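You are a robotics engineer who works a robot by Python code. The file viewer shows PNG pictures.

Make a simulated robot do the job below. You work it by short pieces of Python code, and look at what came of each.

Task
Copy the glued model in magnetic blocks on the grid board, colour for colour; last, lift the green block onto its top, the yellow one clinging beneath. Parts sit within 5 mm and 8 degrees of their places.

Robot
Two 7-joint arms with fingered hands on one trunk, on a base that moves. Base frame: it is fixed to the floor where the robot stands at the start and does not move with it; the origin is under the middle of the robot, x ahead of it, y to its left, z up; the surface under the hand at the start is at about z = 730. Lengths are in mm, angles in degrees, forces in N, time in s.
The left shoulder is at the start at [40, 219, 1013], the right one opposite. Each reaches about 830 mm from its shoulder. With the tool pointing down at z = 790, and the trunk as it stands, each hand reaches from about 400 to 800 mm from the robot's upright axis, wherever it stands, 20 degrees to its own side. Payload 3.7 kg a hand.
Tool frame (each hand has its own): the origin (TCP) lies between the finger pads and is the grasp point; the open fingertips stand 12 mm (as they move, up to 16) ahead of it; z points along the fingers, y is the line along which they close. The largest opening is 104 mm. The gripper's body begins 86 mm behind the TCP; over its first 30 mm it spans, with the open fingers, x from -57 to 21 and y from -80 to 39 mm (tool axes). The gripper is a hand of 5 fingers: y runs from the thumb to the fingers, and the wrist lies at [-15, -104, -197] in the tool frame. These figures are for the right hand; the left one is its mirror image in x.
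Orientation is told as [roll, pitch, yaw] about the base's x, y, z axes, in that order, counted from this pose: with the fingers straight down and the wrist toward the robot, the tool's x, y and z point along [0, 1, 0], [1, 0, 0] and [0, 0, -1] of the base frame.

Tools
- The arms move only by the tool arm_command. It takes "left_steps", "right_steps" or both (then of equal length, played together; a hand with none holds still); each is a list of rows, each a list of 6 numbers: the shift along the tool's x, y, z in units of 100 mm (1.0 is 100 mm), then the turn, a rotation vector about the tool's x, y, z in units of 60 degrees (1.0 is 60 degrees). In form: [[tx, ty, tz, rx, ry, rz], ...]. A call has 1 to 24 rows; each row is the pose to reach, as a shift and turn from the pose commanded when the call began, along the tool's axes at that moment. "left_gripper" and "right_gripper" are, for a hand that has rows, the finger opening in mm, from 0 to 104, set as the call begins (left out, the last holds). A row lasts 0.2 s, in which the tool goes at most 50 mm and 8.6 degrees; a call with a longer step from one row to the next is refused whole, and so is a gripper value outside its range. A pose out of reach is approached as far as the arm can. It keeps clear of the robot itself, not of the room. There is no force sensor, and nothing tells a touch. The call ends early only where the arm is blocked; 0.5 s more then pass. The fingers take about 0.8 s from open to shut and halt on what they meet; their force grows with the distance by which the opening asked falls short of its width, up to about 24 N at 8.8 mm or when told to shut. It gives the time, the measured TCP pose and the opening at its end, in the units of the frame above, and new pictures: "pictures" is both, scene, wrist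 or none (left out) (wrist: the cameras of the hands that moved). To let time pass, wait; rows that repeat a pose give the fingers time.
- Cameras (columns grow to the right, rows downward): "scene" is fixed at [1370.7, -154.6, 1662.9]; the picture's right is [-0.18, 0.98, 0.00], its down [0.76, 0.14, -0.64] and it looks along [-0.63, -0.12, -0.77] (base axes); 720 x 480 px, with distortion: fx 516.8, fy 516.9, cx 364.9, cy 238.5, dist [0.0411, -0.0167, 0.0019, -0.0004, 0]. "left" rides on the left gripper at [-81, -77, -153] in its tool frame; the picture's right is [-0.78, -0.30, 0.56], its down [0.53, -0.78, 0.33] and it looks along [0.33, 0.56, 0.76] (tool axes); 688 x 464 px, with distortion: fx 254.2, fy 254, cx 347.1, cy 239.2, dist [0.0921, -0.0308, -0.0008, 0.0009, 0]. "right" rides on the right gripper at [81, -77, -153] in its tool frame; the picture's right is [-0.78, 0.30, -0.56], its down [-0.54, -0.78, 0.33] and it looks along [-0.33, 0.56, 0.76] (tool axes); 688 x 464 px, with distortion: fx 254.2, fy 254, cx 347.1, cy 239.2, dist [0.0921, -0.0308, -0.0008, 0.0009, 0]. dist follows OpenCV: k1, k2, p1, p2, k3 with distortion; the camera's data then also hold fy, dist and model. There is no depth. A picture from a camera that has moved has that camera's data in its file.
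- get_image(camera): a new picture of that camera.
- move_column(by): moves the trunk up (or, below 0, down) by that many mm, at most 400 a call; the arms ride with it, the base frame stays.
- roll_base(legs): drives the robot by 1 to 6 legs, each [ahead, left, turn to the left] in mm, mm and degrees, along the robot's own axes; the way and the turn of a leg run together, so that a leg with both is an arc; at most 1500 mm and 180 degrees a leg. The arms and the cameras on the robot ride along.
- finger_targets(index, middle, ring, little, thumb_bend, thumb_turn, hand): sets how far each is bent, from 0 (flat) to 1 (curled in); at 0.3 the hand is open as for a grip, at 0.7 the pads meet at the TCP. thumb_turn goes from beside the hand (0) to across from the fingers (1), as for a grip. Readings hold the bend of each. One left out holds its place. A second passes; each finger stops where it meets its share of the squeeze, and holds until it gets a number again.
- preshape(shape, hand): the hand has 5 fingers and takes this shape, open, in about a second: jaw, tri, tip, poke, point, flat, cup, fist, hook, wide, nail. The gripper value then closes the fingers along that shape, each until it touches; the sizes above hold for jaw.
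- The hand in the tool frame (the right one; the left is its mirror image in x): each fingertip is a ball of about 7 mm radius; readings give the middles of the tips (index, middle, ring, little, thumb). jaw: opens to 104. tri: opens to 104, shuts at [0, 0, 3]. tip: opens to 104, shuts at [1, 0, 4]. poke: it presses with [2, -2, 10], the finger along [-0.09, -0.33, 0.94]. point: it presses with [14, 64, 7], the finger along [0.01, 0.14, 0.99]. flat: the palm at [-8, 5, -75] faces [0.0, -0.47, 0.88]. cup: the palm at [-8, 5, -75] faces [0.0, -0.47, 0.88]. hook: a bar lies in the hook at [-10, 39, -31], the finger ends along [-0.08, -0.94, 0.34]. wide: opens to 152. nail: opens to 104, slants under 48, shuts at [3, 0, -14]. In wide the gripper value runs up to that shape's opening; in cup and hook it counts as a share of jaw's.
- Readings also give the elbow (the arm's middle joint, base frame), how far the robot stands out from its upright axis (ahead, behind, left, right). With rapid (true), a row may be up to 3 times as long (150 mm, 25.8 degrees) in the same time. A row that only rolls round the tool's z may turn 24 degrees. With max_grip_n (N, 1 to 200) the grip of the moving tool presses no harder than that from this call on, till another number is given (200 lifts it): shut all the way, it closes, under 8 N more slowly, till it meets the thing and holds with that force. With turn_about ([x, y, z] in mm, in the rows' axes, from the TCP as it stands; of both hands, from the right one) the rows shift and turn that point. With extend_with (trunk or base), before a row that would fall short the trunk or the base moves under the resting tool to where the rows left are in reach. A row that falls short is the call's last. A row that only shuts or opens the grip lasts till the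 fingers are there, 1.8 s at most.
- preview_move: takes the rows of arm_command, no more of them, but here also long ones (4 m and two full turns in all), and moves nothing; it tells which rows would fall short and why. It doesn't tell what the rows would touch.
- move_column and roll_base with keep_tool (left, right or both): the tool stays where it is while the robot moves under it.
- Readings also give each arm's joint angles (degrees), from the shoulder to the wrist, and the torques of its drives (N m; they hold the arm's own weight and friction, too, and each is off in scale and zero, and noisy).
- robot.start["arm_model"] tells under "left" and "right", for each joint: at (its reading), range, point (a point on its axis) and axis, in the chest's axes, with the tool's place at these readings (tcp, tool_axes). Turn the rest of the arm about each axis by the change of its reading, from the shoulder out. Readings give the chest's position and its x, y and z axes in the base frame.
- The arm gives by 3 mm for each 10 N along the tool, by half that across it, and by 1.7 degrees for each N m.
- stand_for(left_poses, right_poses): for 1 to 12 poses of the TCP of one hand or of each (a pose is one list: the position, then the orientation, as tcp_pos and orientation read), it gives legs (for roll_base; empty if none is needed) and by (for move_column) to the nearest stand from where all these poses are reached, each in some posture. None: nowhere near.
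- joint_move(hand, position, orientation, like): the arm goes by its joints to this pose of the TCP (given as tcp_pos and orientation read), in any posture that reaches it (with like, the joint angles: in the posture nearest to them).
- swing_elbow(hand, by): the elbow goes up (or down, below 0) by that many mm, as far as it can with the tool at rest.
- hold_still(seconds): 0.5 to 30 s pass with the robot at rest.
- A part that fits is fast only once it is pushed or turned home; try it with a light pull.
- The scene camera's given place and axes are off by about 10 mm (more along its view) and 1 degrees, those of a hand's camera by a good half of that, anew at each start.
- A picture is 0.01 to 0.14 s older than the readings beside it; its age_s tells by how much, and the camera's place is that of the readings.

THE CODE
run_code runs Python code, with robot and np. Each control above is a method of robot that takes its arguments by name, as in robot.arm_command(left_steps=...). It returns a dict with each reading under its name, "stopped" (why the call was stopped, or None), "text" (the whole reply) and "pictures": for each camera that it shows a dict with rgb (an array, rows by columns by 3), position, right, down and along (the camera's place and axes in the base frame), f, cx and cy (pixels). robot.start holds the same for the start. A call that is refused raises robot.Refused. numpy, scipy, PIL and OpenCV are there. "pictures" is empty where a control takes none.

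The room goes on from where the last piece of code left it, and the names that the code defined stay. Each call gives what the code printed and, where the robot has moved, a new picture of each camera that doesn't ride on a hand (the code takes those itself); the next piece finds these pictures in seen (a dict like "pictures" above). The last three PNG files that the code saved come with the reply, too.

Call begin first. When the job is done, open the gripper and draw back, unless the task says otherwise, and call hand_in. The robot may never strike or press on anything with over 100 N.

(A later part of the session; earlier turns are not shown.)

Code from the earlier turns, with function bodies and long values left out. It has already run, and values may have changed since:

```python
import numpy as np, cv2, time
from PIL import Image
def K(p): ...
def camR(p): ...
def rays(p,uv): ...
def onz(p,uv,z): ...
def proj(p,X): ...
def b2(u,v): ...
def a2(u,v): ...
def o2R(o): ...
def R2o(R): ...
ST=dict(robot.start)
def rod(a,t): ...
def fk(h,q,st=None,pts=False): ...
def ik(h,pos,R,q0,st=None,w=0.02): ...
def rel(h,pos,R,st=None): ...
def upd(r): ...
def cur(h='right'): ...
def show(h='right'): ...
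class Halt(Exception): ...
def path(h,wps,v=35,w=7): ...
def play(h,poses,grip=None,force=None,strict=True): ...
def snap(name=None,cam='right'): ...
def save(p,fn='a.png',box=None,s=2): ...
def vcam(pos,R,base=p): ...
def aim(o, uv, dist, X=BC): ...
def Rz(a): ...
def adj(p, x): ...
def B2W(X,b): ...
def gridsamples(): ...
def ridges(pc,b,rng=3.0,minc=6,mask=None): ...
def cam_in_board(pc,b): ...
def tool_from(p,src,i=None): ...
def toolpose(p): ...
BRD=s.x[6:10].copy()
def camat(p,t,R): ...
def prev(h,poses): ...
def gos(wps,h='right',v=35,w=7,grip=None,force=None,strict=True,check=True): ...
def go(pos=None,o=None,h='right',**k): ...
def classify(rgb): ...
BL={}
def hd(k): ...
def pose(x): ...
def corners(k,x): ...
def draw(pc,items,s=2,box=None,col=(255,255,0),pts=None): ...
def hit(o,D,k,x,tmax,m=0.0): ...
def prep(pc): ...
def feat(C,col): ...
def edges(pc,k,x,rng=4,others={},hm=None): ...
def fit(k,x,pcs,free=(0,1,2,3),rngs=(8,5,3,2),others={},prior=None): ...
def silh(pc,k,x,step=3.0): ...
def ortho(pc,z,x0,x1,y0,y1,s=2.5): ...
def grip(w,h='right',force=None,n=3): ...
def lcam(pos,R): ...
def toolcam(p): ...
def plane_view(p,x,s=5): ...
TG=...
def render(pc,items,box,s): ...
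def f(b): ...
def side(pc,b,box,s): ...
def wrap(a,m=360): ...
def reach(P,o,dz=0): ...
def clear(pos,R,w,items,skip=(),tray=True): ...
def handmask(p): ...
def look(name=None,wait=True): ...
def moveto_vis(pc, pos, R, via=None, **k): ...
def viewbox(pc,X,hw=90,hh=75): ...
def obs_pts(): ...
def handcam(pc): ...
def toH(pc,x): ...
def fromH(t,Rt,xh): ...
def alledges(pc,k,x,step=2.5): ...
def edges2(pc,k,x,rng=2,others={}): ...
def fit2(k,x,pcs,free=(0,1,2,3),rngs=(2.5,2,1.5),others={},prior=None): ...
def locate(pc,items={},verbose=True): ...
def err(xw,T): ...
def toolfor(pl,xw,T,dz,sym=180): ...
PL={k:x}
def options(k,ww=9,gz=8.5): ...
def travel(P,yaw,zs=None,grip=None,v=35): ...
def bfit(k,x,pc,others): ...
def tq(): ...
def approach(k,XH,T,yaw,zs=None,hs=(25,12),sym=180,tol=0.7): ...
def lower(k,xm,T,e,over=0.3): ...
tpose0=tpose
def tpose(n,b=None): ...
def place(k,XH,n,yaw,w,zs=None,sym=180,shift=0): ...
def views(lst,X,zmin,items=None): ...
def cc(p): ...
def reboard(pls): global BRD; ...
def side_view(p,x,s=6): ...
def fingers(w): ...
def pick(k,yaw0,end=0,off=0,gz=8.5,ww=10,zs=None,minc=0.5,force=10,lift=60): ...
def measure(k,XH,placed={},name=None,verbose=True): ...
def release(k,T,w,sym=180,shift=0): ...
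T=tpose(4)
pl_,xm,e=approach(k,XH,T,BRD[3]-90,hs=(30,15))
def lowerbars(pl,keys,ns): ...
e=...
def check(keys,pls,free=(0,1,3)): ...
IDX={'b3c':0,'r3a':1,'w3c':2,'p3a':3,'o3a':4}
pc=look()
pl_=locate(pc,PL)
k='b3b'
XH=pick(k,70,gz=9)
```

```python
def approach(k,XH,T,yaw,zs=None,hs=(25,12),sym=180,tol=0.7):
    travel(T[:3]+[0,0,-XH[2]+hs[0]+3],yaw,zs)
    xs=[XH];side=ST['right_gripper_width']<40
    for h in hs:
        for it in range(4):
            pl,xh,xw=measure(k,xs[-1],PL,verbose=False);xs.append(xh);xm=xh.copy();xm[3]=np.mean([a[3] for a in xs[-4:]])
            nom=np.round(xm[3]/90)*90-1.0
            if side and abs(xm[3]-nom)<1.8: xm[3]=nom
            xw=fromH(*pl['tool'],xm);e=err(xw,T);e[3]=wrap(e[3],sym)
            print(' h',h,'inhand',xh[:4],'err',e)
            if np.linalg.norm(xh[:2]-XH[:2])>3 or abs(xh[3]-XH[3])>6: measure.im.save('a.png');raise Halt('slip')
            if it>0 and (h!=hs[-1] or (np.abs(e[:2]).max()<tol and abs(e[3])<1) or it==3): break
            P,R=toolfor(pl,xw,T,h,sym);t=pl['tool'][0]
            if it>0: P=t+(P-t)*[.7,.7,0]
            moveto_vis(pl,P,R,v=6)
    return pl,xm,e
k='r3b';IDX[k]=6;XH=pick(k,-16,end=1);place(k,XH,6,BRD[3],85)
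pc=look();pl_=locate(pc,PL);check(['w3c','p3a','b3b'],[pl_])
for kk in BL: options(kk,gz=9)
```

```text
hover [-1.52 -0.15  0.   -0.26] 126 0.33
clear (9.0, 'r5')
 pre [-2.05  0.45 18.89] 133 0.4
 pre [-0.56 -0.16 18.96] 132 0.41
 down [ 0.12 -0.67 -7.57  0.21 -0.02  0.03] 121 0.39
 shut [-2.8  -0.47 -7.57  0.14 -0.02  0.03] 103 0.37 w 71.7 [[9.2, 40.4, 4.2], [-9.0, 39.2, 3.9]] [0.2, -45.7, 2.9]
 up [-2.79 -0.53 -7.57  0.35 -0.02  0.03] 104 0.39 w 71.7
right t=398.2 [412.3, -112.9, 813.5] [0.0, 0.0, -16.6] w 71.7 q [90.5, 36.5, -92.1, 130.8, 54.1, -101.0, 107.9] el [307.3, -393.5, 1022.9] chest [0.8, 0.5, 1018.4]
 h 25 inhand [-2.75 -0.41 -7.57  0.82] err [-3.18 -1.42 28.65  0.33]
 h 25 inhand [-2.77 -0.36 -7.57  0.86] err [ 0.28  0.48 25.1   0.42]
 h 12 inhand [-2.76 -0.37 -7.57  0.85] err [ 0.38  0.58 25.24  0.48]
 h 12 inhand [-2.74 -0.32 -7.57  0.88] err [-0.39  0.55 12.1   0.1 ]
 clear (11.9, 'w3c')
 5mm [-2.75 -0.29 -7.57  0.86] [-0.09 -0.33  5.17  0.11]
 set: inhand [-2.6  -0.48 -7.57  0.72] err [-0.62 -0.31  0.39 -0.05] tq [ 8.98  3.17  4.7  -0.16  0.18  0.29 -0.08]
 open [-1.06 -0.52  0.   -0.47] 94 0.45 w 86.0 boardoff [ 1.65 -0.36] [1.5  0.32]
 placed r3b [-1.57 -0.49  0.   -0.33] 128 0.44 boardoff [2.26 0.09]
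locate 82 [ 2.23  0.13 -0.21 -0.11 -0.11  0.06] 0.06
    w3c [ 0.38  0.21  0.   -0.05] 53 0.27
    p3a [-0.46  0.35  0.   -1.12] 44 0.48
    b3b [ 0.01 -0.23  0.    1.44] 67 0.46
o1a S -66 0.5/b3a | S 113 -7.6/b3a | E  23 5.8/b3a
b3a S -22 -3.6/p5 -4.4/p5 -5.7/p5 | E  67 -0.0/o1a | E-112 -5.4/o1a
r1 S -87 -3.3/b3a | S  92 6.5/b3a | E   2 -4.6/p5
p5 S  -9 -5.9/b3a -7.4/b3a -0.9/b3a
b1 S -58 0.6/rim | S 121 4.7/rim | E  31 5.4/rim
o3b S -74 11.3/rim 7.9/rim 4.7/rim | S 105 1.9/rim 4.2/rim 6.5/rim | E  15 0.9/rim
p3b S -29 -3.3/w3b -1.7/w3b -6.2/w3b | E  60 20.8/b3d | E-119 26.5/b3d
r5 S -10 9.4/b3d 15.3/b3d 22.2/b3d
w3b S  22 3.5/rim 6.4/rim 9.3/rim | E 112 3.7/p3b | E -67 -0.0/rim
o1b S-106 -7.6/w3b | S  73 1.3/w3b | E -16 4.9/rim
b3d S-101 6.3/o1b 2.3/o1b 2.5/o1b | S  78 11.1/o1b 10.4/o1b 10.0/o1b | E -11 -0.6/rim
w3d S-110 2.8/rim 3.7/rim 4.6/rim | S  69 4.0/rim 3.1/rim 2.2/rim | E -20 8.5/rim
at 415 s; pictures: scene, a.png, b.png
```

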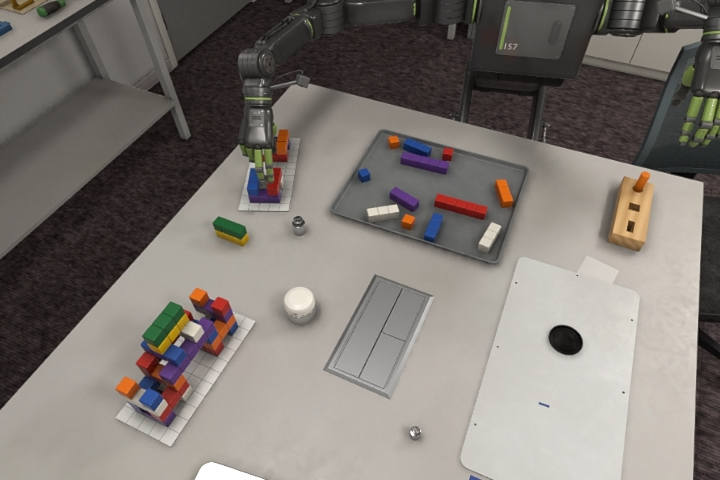

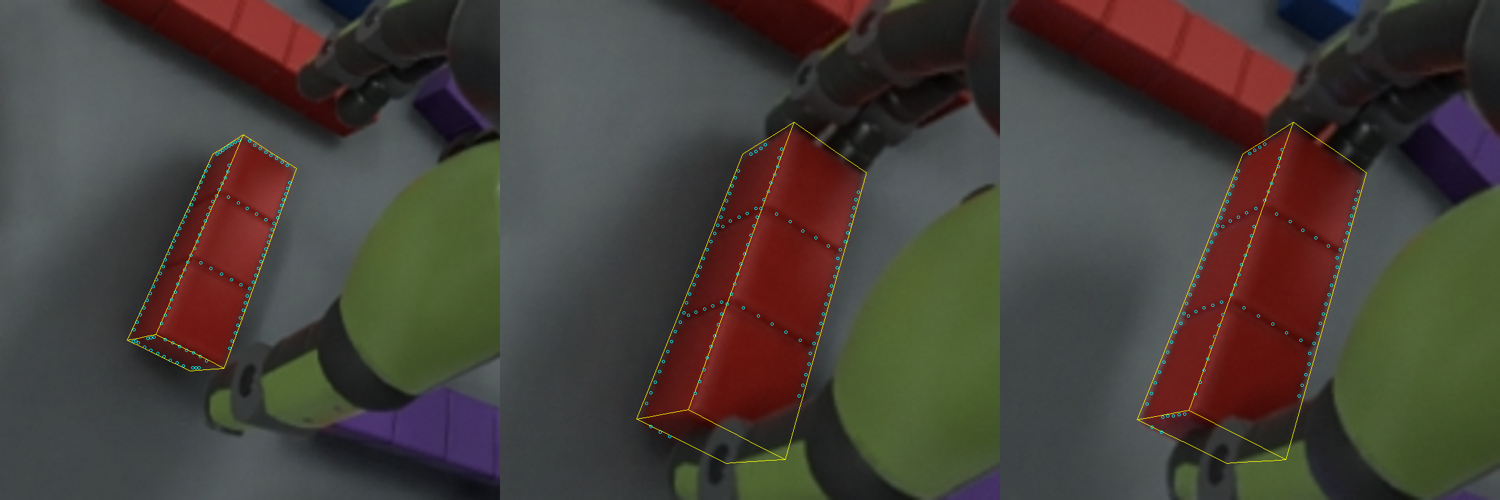

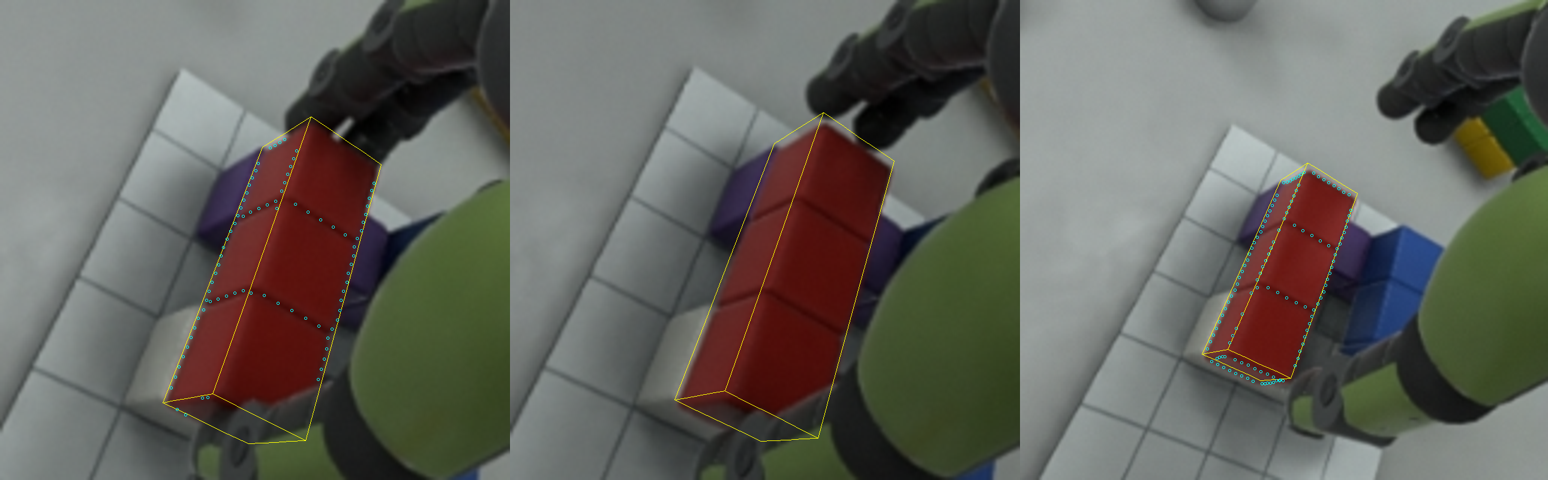

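```python
ZS=870
k='b3d';IDX[k]=9;XH=pick(k,78,gz=9);place(k,XH,9,BRD[3],34)
```

```text
hover [ 0.37 -0.96  0.   -0.07] 105 0.3
clear (9.3, 'o1b')
 pre [ 0.57  1.13 16.78] 100 0.37
 pre [-0.11 -0.18 16.56] 97 0.36
 down [ -0.59  -0.81  -9.17 -90.06  -0.21  -0.05] 88 0.37
 shut [ -1.98  -0.91  -9.27 -89.56  -0.21  -0.05] 69 0.37 w 18.6 [[9.5, 16.2, 3.8], [-8.5, 17.2, 4.0]] [0.0, -19.1, 2.9]
 up [ -1.92  -1.1   -9.27 -89.27  -0.21  -0.05] 65 0.4 w 18.9
right t=428.2 [579.7, -171.8, 815.8] [0.0, -0.2, 78.8] w 18.9 q [81.8, 36.9, -76.1, 65.2, 110.1, -72.6, -55.0] el [302.2, -394.4, 989.6] chest [1.5, 0.1, 1022.2]
 h 25 inhand [ -2.05  -1.22  -9.27 -89.65] err [ 0.36 -2.78 26.65 -0.99]
 h 25 inhand [ -2.07  -1.17  -9.27 -89.62] err [-0.47  0.41 25.13  0.02]
 h 12 inhand [ -2.22  -0.74  -9.27 -89.55] err [-0.68  0.72 25.15  0.  ]
 h 12 inhand [ -2.41  -0.57  -9.27 -89.55] err [-0.23 -0.01 11.42 -0.  ]
 clear (14.7, 'o3a')
 5mm [ -2.5   -0.49  -9.27 -89.71] [-0.4   0.37  5.12  1.29]
 set: inhand [ -2.37  -0.58  -9.27 -90.44] err [-0.25  0.73  0.95  0.57] tq [ 5.29  4.33  5.82 -0.4   0.3   0.46 -0.02]
 open [0.16 0.54 0.   0.8 ] 83 0.39 w 32.8 boardoff [ 1.87 -0.31] [1.55 0.05]
 placed b3d [0.19 0.83 0.   2.03] 108 0.36 boardoff [1.91 0.16]
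at 444 s; pictures: scene, a.png, b.png
```

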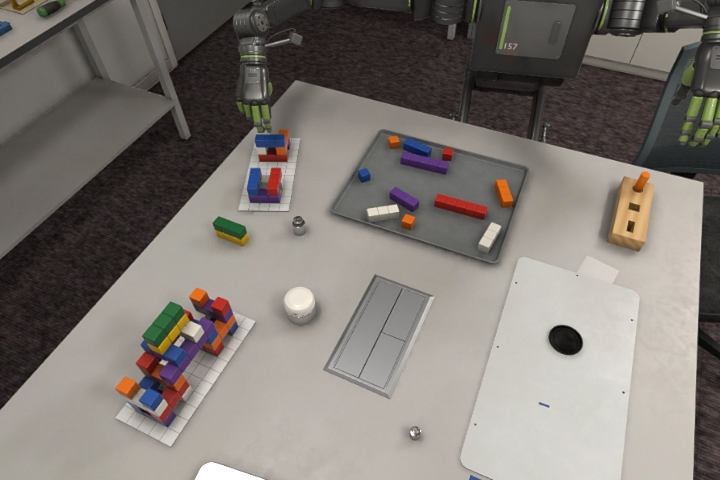

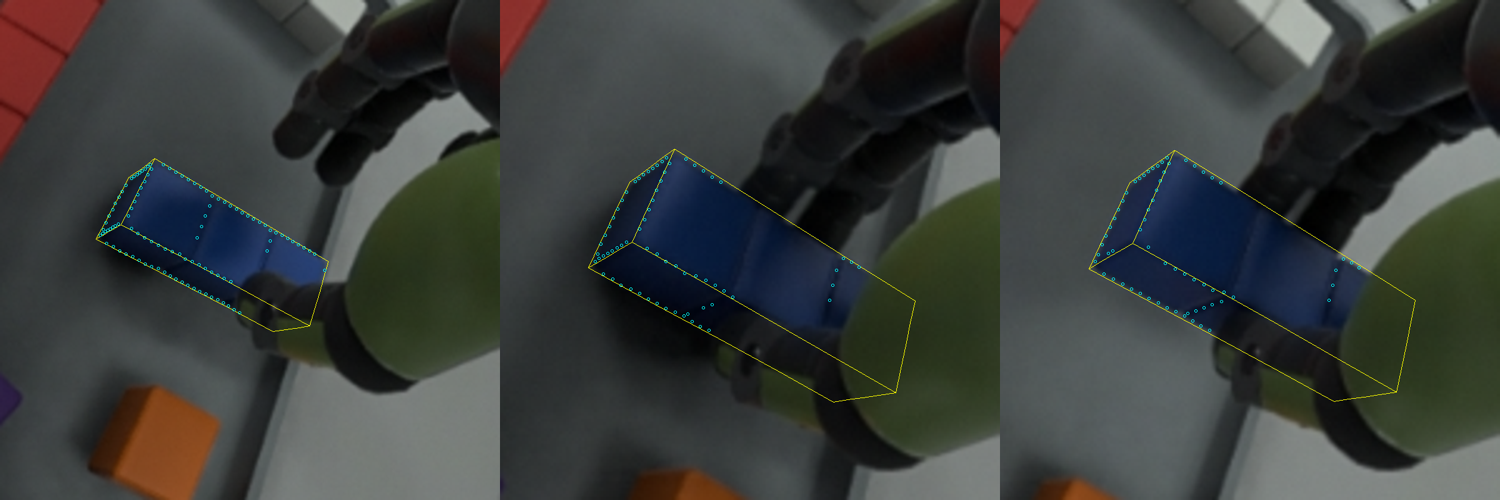

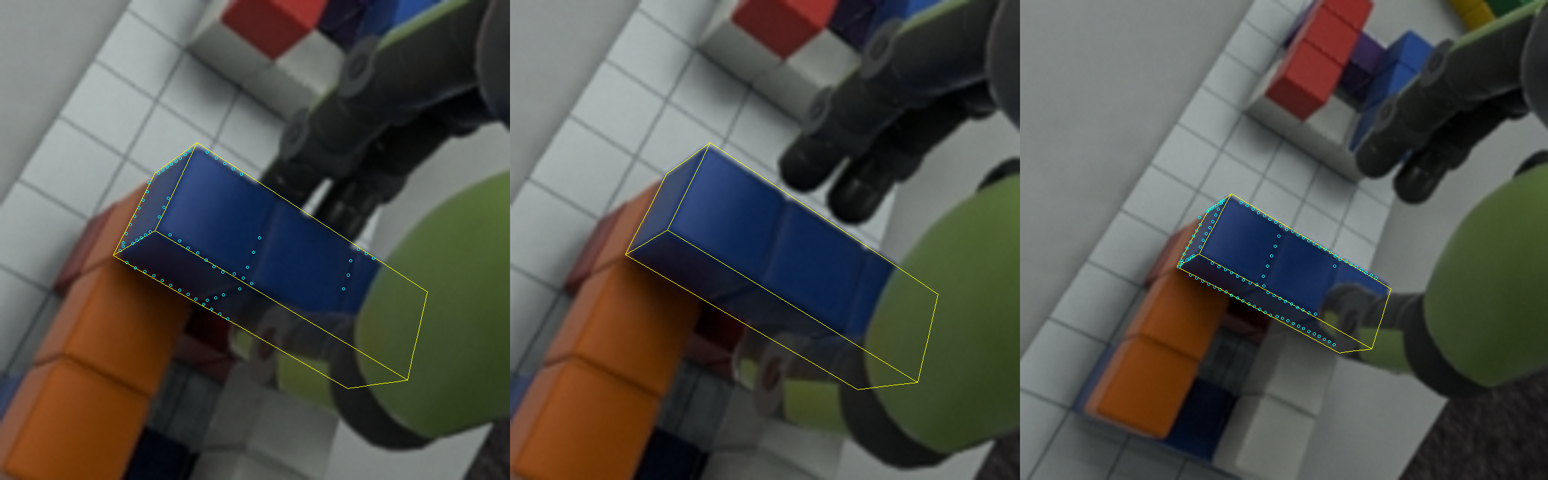

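```python
pc=look();reboard([locate(pc,PL)])
k='p3b';IDX[k]=8;XH=pick(k,60,end=1,ww=12);place(k,XH,8,BRD[3]-90,88)
```

```text
locate 67 [ 1.93  0.1  -0.04 -0.02 -0.02 -0.03] 0.05
board shift [-1.23 -0.2  -0.  ]
hover [-0.04 -0.23  0.   -0.1 ] 133 0.3
clear (20.7, 'o1b')
 pre [-0.15  0.97 17.03] 137 0.38
 down [-0.65  0.24 -9.77  0.21 -0.03 -0.  ] 132 0.41
 shut [-1.9  -0.05 -9.56  0.53 -0.04  0.  ] 110 0.34 w 70.3 [[8.7, 39.8, 4.2], [-8.0, 40.8, 3.6]] [0.0, -44.9, 3.6]
 up [-1.78 -0.14 -9.56  0.45 -0.04  0.  ] 99 0.34 w 70.3
right t=457.3 [500.2, -255.3, 813.3] [0.1, 0.0, 60.1] w 70.3 q [74.8, 61.9, -71.4, 95.3, 101.9, -63.3, -31.7] el [200.9, -492.1, 985.0] chest [1.2, -1.0, 1021.7]
 h 25 inhand [-2.3  -0.19 -9.56  0.05] err [ 0.13  3.03 28.17  0.15]
 h 25 inhand [-2.3  -0.18 -9.56  0.14] err [-0.64 -0.15 24.91  0.12]
 h 12 inhand [-2.26 -0.18 -9.56  0.12] err [-0.65 -0.23 25.    0.09]
 h 12 inhand [-2.32 -0.22 -9.56  0.1 ] err [-0.17 -0.18 11.52 -0.51]
 clear (14.2, 'o3a')
 5mm [-2.23 -0.19 -9.56 -0.05] [ 0.4   0.01  4.27 -0.65]
 set: inhand [-2.17 -0.54 -9.56 -0.02] err [-0.53 -0.24  0.25 -0.64] tq [ 4.66  5.43  5.67 -0.33 -0.61  0.   -0.05]
 open [-0.71 -0.12  0.   -0.48] 121 0.38 w 87.8 boardoff [-0.56  0.82] [-0.46  0.19]
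 placed p3b [-0.68  0.21  0.   -0.29] 130 0.28 boardoff [-0.93 -0.59]
at 476 s; pictures: scene, a.png, b.png
```

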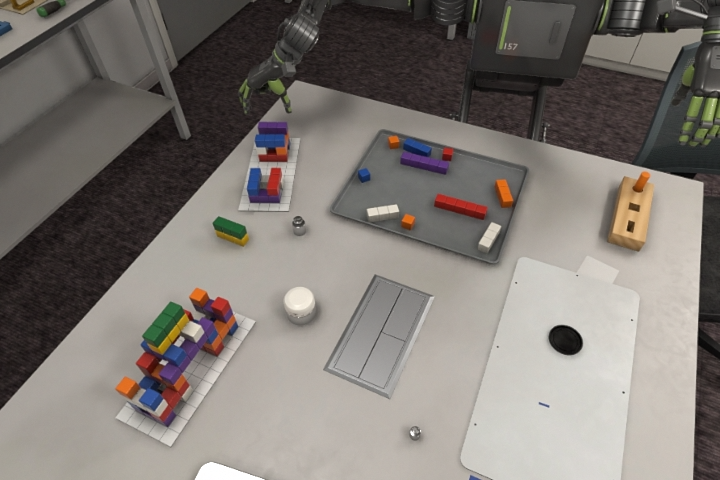

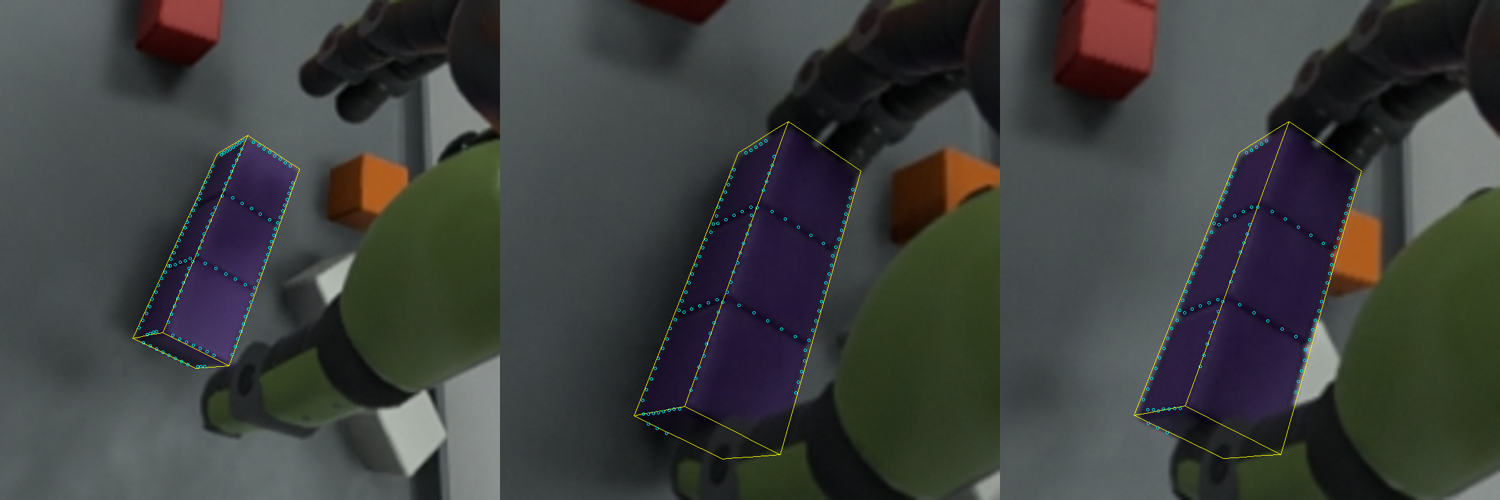

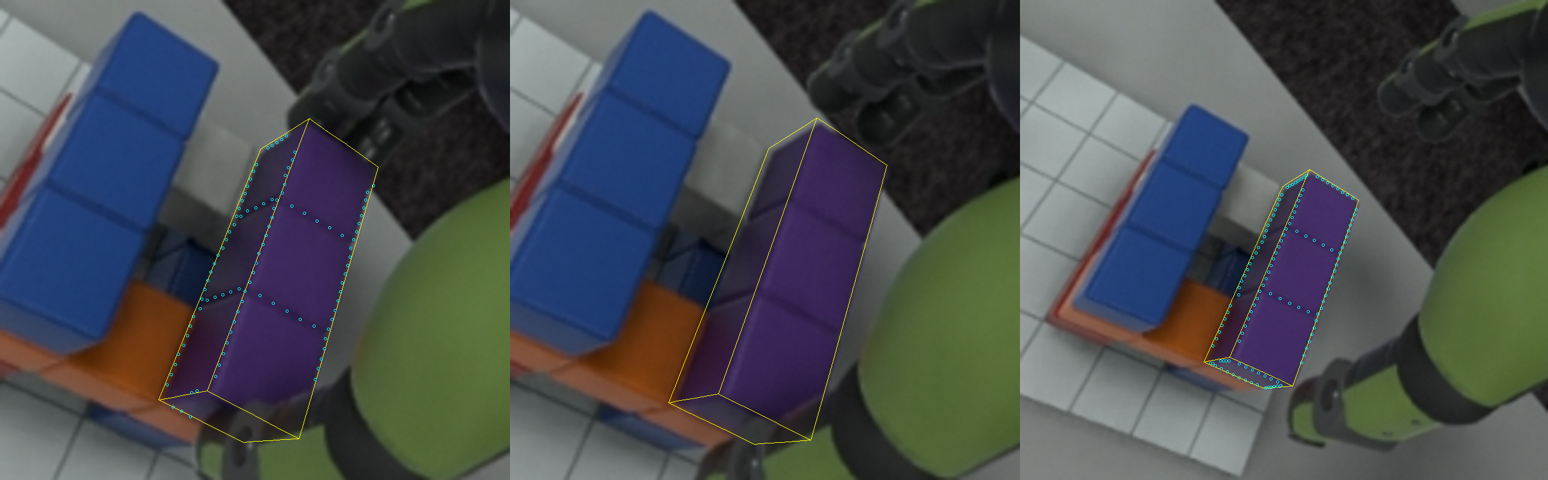

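```python
k='o3b';IDX[k]=10;XH=pick(k,105,gz=9);place(k,XH,10,BRD[3],38)
```

```text
PREVIEW: right hand would fall short: row 21, 22, 23, 24 (row 21: joint 3, 7 at its end (1 is at the shoulder); short by 8.0 mm and 132.0 degrees; another posture of the arm reaches the last pose; with extend_with the robot looks for a place from which the rows are in reach)
right fingertips at the last pose, as now bent (base frame): [[411.0, 29.0, 790.0], [428.0, 34.0, 790.0], [459.0, -17.0, 849.0], [471.0, -15.0, 856.0], [449.0, -67.0, 791.0]]
Traceback (most recent call last):
  File "code57", line 2, in <module>
    k='o3b';IDX[k]=10;XH=pick(k,105,gz=9);place(k,XH,10,BRD[3],38)
                         ~~~~^^^^^^^^^^^^
  File "code48", line 10, in pick
    P,R,yaw=gp(BL[k]);travel(P+[0,0,40],yaw,zs,grip=w)
                      ~~~~~~^^^^^^^^^^^^^^^^^^^^^^^^^^
  File "code35", line 17, in travel
    return gos(wps,grip=grip,v=v)
  File "code13", line 12, in gos
    if not t.startswith('every row'): print('PREVIEW:',t);raise Halt()
                                                          ^^^^^^^^^^^^
Halt
at 476 s; pictures: scene
```

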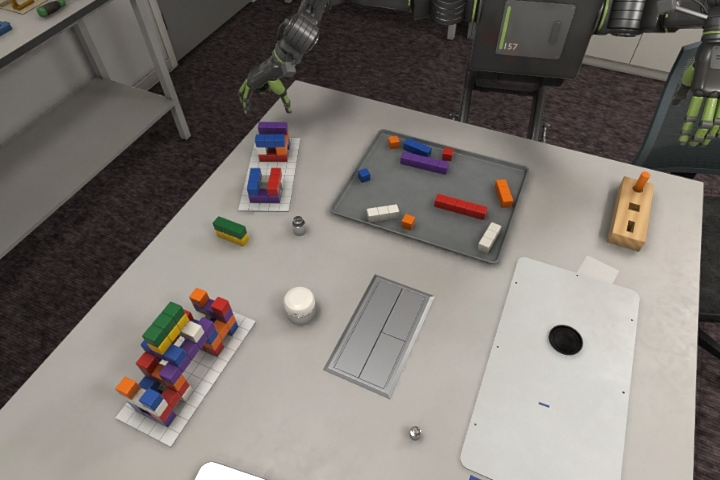

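```python
travel(np.array([460,-350,ZS]),20);show()
XH=pick(k,105,gz=9);place(k,XH,10,BRD[3],38)
```

```text
right t=480.1 [459.4, -348.5, 870.3] [-0.1, 0.1, 20.2] w 87.8 q [70.2, 80.4, -59.9, 112.0, 83.8, -64.8, 11.5] el [108.8, -530.4, 1011.9] chest [1.4, -1.5, 1026.2]
hover [0.05 0.11 0.   0.15] 103 0.33
clear (3.9, 'rim')
 pre [ 0.33  0.12 18.17] 96 0.38
 down [ -1.21   0.44  -9.03 -91.4   -0.32   0.21] 100 0.43
 shut [ -1.88   0.66  -9.09 -91.73  -0.33   0.22] 77 0.47 w 22.7 [[7.8, 17.3, 4.2], [-7.9, 15.3, 4.5]] [0.2, -19.3, 2.3]
 up [ -1.97   0.47  -9.09 -91.23  -0.33   0.22] 66 0.43 w 21.9
right t=493.8 [434.4, -14.9, 815.2] [-0.2, -0.3, 106.3] w 21.9 q [73.9, 28.3, -69.4, 93.2, 102.5, -76.5, -45.7] el [319.1, -353.3, 954.9] chest [1.8, 1.8, 1022.2]
 h 25 inhand [ -2.48   0.75  -9.09 -90.73] err [-4.    0.24 29.37 -1.07]
 h 25 inhand [ -2.32   1.04  -9.09 -92.3 ] err [ 0.53  0.26 24.69 -0.2 ]
 h 12 inhand [ -2.33   1.06  -9.09 -92.33] err [ 0.39  0.26 24.74 -0.2 ]
 h 12 inhand [ -2.53   0.81  -9.09 -91.19] err [-0.22 -0.62 11.37 -0.2 ]
 clear (10.5, 'b3b')
 5mm [ -2.52   0.84  -9.09 -91.23] [ 0.8  -0.14  5.1  -0.42]
 set: inhand [ -2.31   0.59  -9.09 -91.36] err [-0.44 -0.11  0.61 -0.16] tq [ 8.42  5.9   4.65  0.62  0.23  0.29 -0.07]
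 open [-0.36 -0.17  0.    0.08] 93 0.44 w 39.1 boardoff [-0.16 -0.3 ] [-0.04 -0.94]
 placed o3b [-0.32 -0.29  0.    0.32] 110 0.39 boardoff [ 0.11 -0.18]
at 511 s; pictures: scene, a.png, b.png
```

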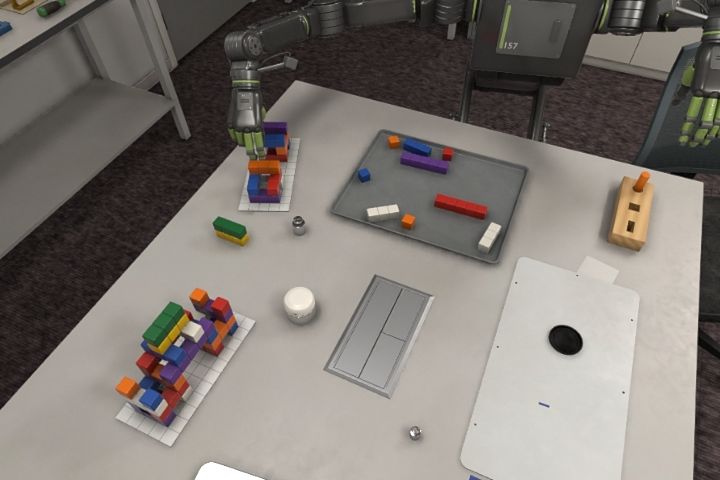

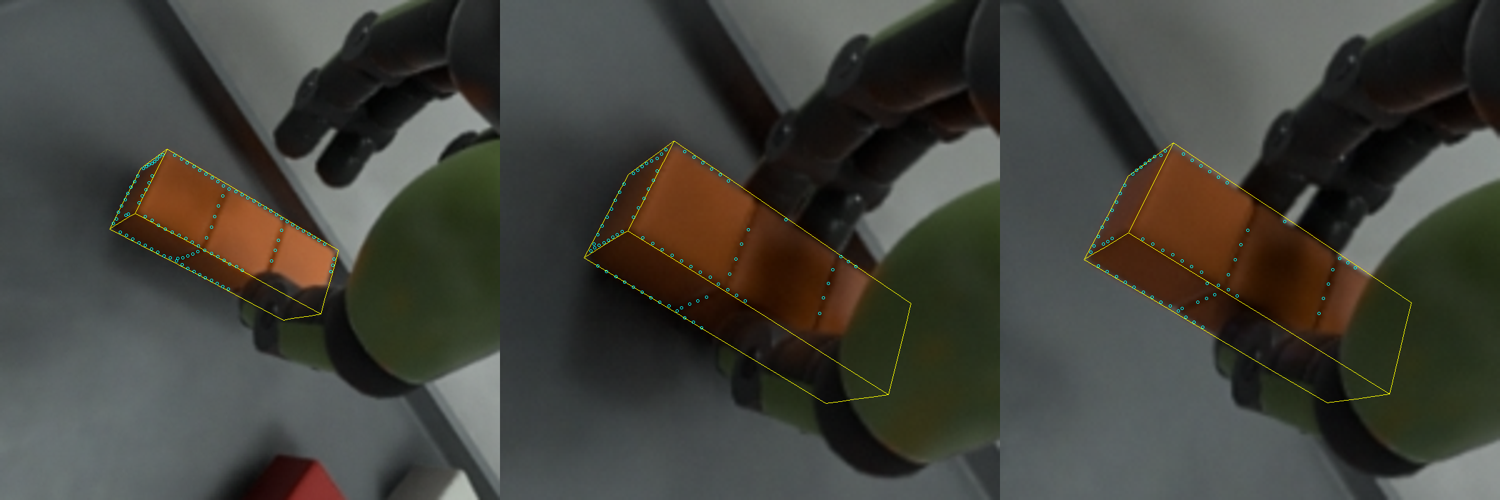

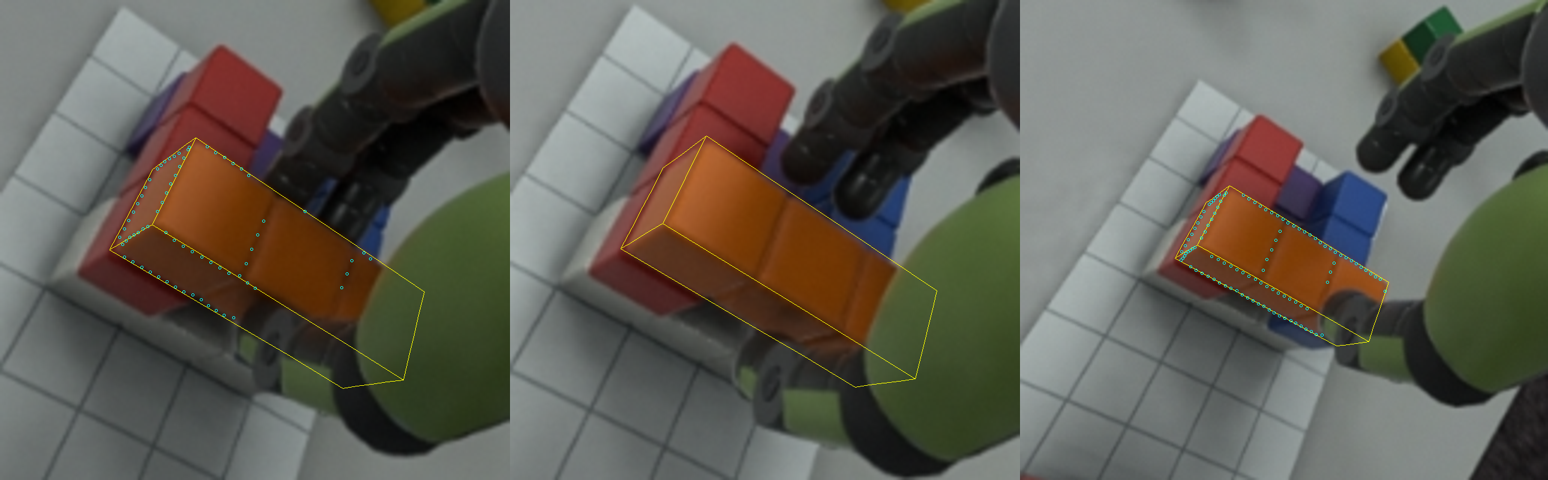

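```python
k='w3d';IDX[k]=11;XH=pick(k,-20,end=1,ww=12);place(k,XH,11,BRD[3]-90,88)
for kk in BL: options(kk,gz=9)
```

```text
hover [0.57 1.36 0.   0.14] 136 0.32
clear (6.7, 'rim')
 pre [-0.73  0.47 17.52] 135 0.37
 down [ 0.86  0.46 -8.72  0.16  0.2  -0.02] 130 0.36
 shut [-1.93  0.62 -8.81  0.34  0.19 -0.03] 107 0.37 w 70.0 [[9.2, 41.3, 4.1], [-9.0, 41.4, 4.1]] [-0.3, -43.9, 3.1]
 up [-1.87  0.58 -8.81  0.46  0.19 -0.03] 91 0.33 w 69.9
right t=524.6 [583.3, -44.4, 813.9] [-0.2, 0.1, -20.4] w 69.9 q [80.1, 15.1, -77.5, 84.2, 42.1, -95.6, 82.8] el [347.7, -284.1, 971.5] chest [1.8, -0.1, 1021.1]
ERR 6.203168579793185 time_s: 529.5
left_tcp_pos: [480.8, 257.4, 1041.3]
left_orientation: [0.1, 0.3, 0.0]
left_gripper_width: 103.7
left_shape: jaw
left_bend: [0.3, 0.3, 0.3, 0.3, 0.3, 0.97]
left_fingertips: [[-6.0, 58.3, 3.8], [11.0, 59.4, 3.8], [27.8, 59.1, 0.4], [42.8, 57.0, -18.7], [0.7, -59.6, 2.9]]
left_joint angles: [124.4, 56.9, -91.0, 104.1, -92.0, 87.3, -132.9]
left_joint torques: [10.12, -4.68, 7.04, -2.29, -0.72, -0.57, -0.24]
left_elbow: [197.3, 473.7, 1123.1]
right_tcp_pos: [555.3, -595.7, 826.7]
right_orientation: [0.2, 0.1, -80.3]
right_gripper_width: 69.9
right_shape: tri
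right_bend: [0.44, 0.44, 
Traceback (most recent call last):
  File "code54", line 3, in approach
    travel(T[:3]+[0,0,-XH[2]+hs[0]+3],yaw,zs)
    ~~~~~~^^^^^^^^^^^^^^^^^^^^^^^^^^^^^^^^^^^
  File "code35", line 17, in travel
    return gos(wps,grip=grip,v=v)
  File "code13", line 13, in gos
    return play(h,ps,grip,force,strict)
  File "code5", line 32, in play
    if strict: raise Halt()
               ^^^^^^^^^^^^
Halt
at 530 s; pictures: scene, a.png
```

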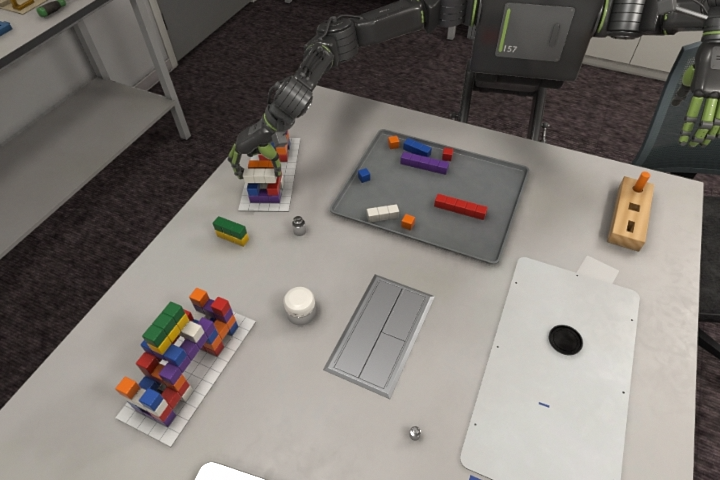

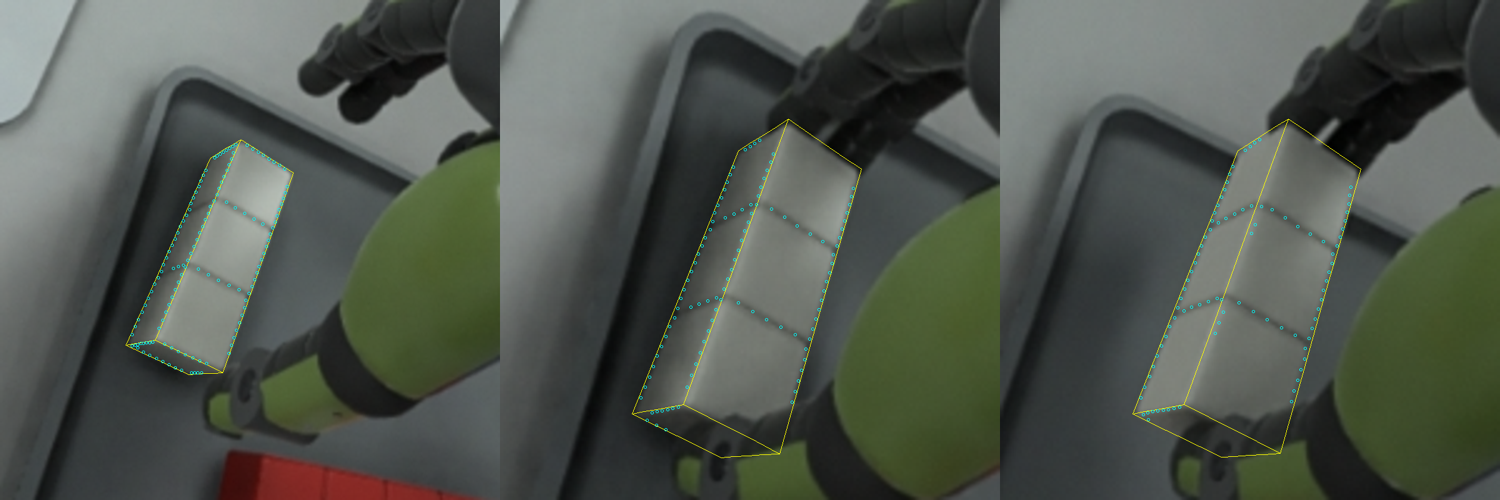

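```python
def play(h,poses,grip=None,force=None,strict=True):
    r=None
    while poses:
        ch,poses=poses[:24],poses[24:];L=np.linalg.norm(ch[-1][0]-cur(h)[0])
        kw={h+'_steps':[rel(h,p,R) for p,R in ch]}
        if grip is not None: kw[h+'_gripper']=float(grip);grip=None
        if force is not None: kw['max_grip_n']=force
        r=upd(robot.arm_command(**kw))
        e=np.linalg.norm(cur(h)[0]-ch[-1][0])
        if r['stopped'] or e>5+.01*L:
            print('ERR',e,r['stopped'],ST[h+'_tcp_pos'],ch[-1][0],ST[h+'_joint angles'])
            if strict: raise Halt()
            return r
    return r
travel0=travel
def travel(P,yaw,zs=None,grip=None,v=35):
    zs=zs or ZS;P=np.array(P,float);p0,Ra=cur()
    if np.linalg.norm((P-p0)[:2])<8 and abs(R2o(Ra)[2]-yaw)<5: return go(P,(0,0,yaw),grip=grip,v=15)
    r=travel0(np.r_[P[:2],max(zs,P[2])],yaw,zs,grip,v)
    return go(P,(0,0,yaw),v=25)
place(k,XH,11,BRD[3]-90,88)
for kk in BL: options(kk,gz=9)
```

```text
h 25 inhand [-2.34  1.01 -8.81  0.35] err [ 1.81  0.53 29.51  0.51]
 h 25 inhand [-2.36  1.14 -8.81  0.52] err [ 0.72 -0.42 24.76  0.04]
 h 12 inhand [-2.34  1.15 -8.81  0.5 ] err [ 0.75 -0.41 24.74  0.07]
 h 12 inhand [-2.31  1.16 -8.81  0.61] err [-0.49  0.39 12.13  0.1 ]
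 clear (14.2, 'r3b')
 5mm [-2.38  1.28 -8.81 -0.33] [-0.38  0.14  4.9  -0.72]
 set: inhand [-1.94  0.79 -8.81  0.14] err [-1.45  0.46  0.54 -0.23] tq [12.08  2.31  3.94  0.91 -0.34 -0.03 -0.07]
 open [-2.38  0.69  0.    0.41] 117 0.5 w 86.2 boardoff [-0.53 -0.54] [-0.18 -0.59]
 placed w3d [-2.48  0.83  0.    0.76] 129 0.35 boardoff [-0.26 -0.58]
o1a S -66 0.5/b3a | S 113 -7.6/b3a | E  23 5.8/b3a
b3a S -22 -3.6/p5 -4.4/p5 -5.7/p5 | E  67 -0.0/o1a | E-112 -5.4/o1a
r1 S -87 -3.3/b3a | S  92 6.5/b3a | E   2 -4.6/p5
p5 S  -9 -5.9/b3a -7.4/b3a -0.9/b3a
b1 S -58 0.6/rim | S 121 4.7/rim | E  31 5.4/rim
r5 S -10 74.7/o1b 81.8/o1b 83.1/rim
w3b S  22 3.5/rim 6.4/rim 9.3/rim | E 112 4.8/rim | E -67 -0.0/rim
o1b S-106 -7.6/w3b | S  73 1.3/w3b | E -16 4.9/rim
at 541 s; pictures: scene, b.png
```

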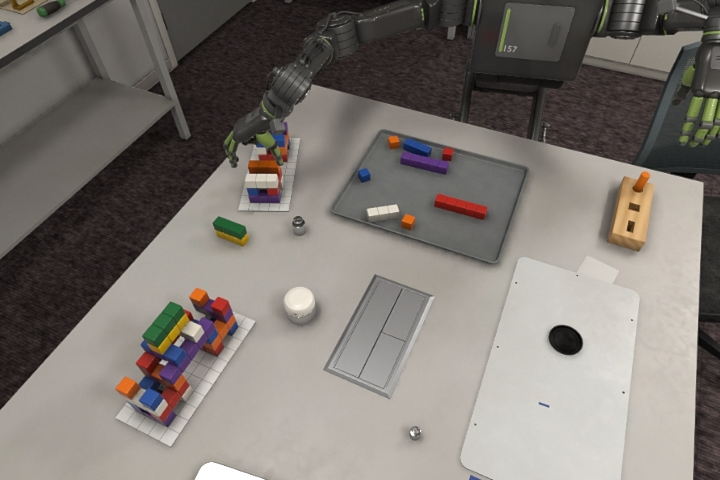

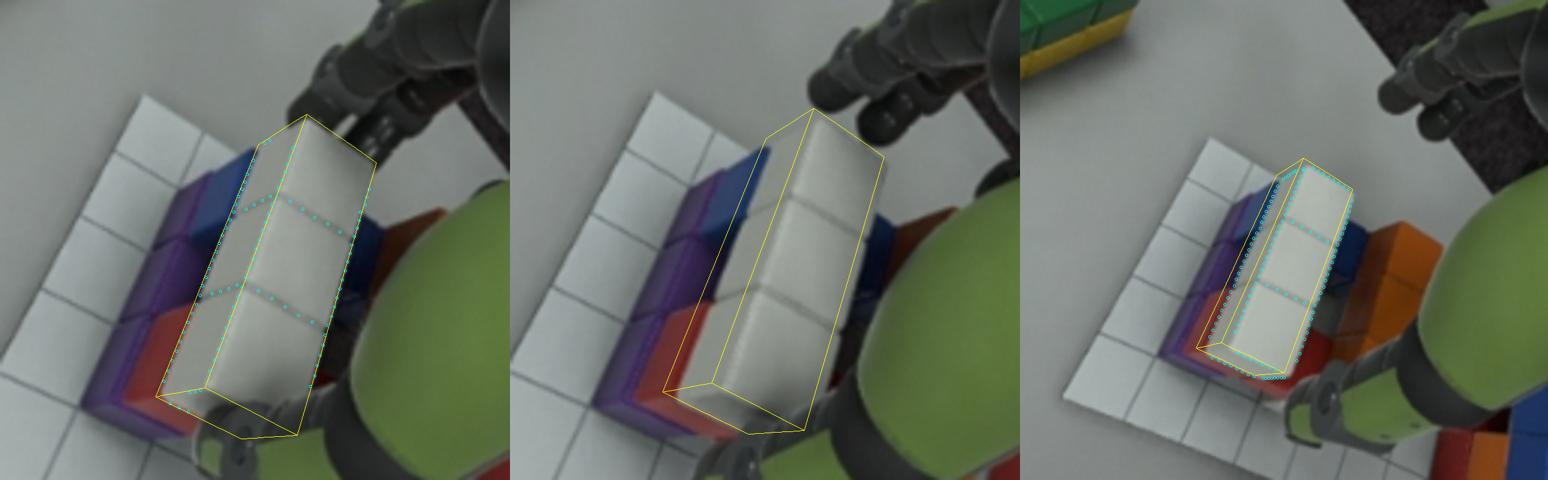

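```python
go(cur()[0]+[0,0,25])
X=B2W([70,0,40],BRD);V1=views([((0,0,-80),(170,260),240),((0,0,-40),(200,200),250),((0,0,0),(230,180),260)],X,865)
X=B2W([-70,0,40],BRD);V2=views([((0,0,5),(230,200),260),((0,0,-40),(200,220),250),((0,0,-80),(250,230),250)],X,865)
check(list(PL),V1+V2);print();check(['w3d','o3b','p3b','b3d'],V1+V2,free=(0,1,2,3))
Image.fromarray(np.vstack([np.hstack([draw(v,{},3.5,viewbox(v,B2W([s_*70,0,40],BRD),80,80)) for v in V]) for V,s_ in((V1,1),(V2,-1))])).save('a.png')
```

```text
locate 92 [-0.59 -1.02  0.32 -0.05  0.05 -0.15] 0.05
locate 90 [ 0.36 -0.47 -0.44 -0.09 -0.05 -0.04] 0.06
locate 68 [-0.56 -0.15  0.15  0.06  0.01  0.07] 0.06
locate 40 [-0.52  0.6   0.15  0.03  0.02  0.  ] 0.05
locate 51 [ 0.36 -0.06  0.16 -0.02 -0.06  0.  ] 0.08
locate 85 [-0.79 -0.3  -0.08 -0.05  0.09 -0.02] 0.07
    b3c [-0.74  0.52  0.    0.09] 129 0.4
    r3a [0.29 0.7  0.   0.1 ] 86 0.4
    p3a [0.36 1.49 0.   1.54] 24 0.35
    w3c [0.76 0.45 0.   0.07] 270 0.37
    o3a [-0.92  0.4   0.    0.84] 134 0.34
    w3a [-0.69 -0.59  0.   -0.06] 164 0.4
    b3b [ 0.18 -0.33  0.    2.05] 146 0.36
    r3b [-1.12 -0.59  0.   -0.67] 137 0.49
    b3d [0.39 0.68 0.   1.62] 499 0.44
    p3b [-0.51  0.28  0.   -0.23] 482 0.47
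    o3b [-0.01 -0.53  0.   -0.06] 657 0.46
    w3d [-2.42  0.84  0.    0.46] 595 0.44

    w3d [-2.87  1.1   0.86  0.51] 595 0.36
    o3b [-0.34 -0.31  0.64 -0.07] 667 0.43
    p3b [-0.49  0.4   0.81 -0.16] 479 0.42
    b3d [0.25 0.83 0.62 1.67] 494 0.4
at 556 s; pictures: scene, a.png
```

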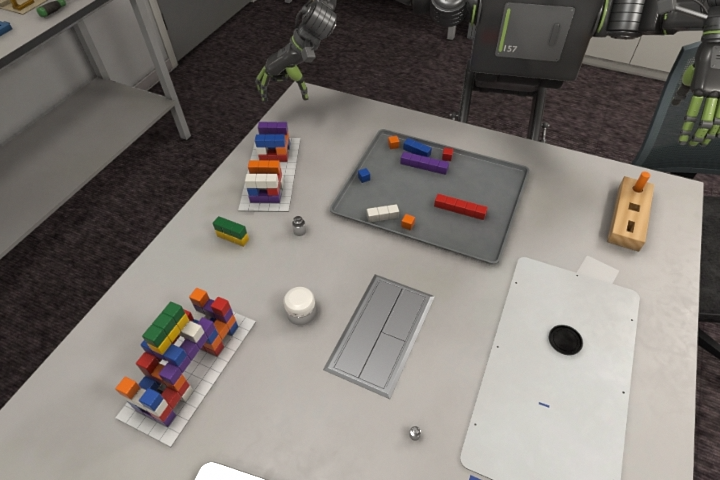

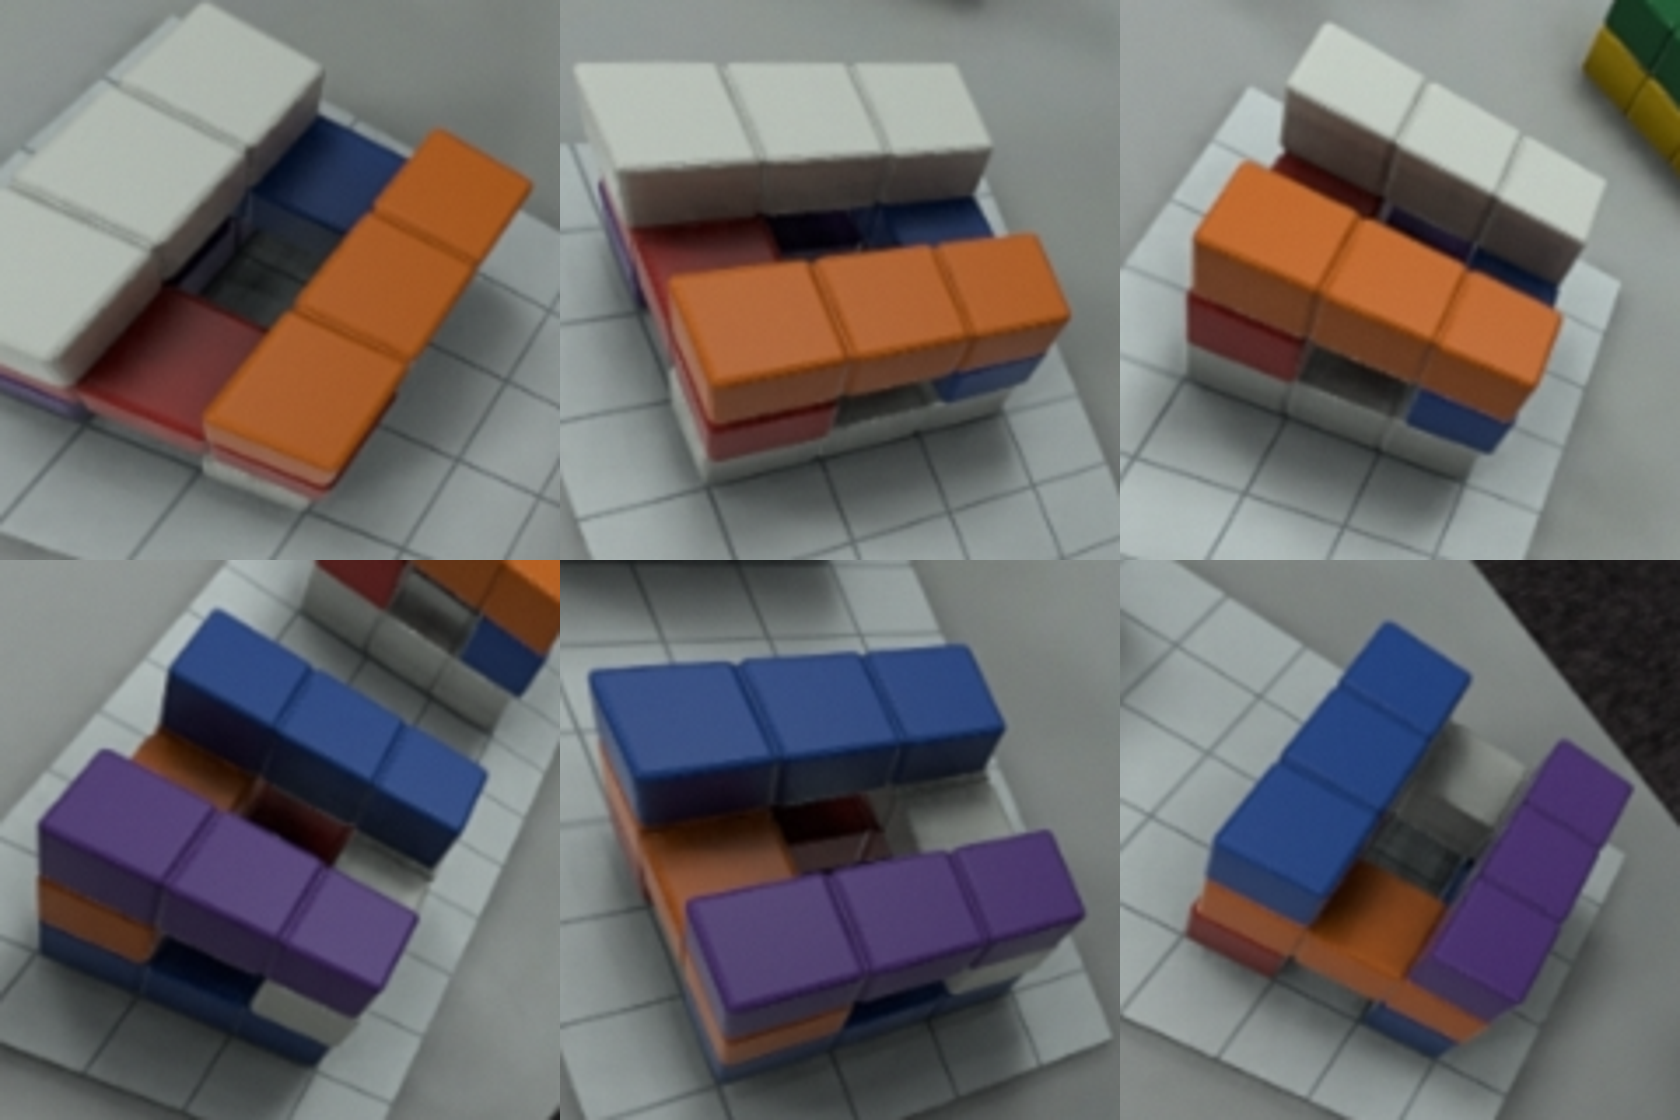

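```python
ZS=895
def tpose(n,b=None): return tpose0(n,b)-[0,0,(.6,.3,0,0,0,0,0)[TG[n][3]],0]
for kk in PL: PL[kk][2]=tpose(IDX[kk])[2]
k='o1b';IDX[k]=15;XH=pick(k,-16,gz=8.5)
```

```text
hover [-1.07  0.11  0.    1.88] 55 0.31
clear (4.6, 'rim')
 pre [-0.05 -0.47 17.99] 52 0.3
 down [ 0.38 -0.59 -8.97  0.24 -0.19 -0.04] 51 0.35
 shut [ 0.36 -1.01 -9.03  0.6  -0.19 -0.03] 35 0.3 w 22.2 [[8.4, 17.6, 4.2], [-10.0, 18.6, 4.2]] [0.2, -16.8, 3.2]
 up [ 0.41 -1.22 -9.03  0.86 -0.19 -0.03] 27 0.23 w 22.2
right t=569.6 [571.6, -229.5, 815.5] [0.2, 0.0, -14.2] w 22.2 q [65.5, 42.3, -56.5, 99.7, 41.6, -89.9, 58.3] el [269.0, -422.2, 926.5] chest [2.7, 1.1, 1016.2]
at 570 s; pictures: scene, a.png
```

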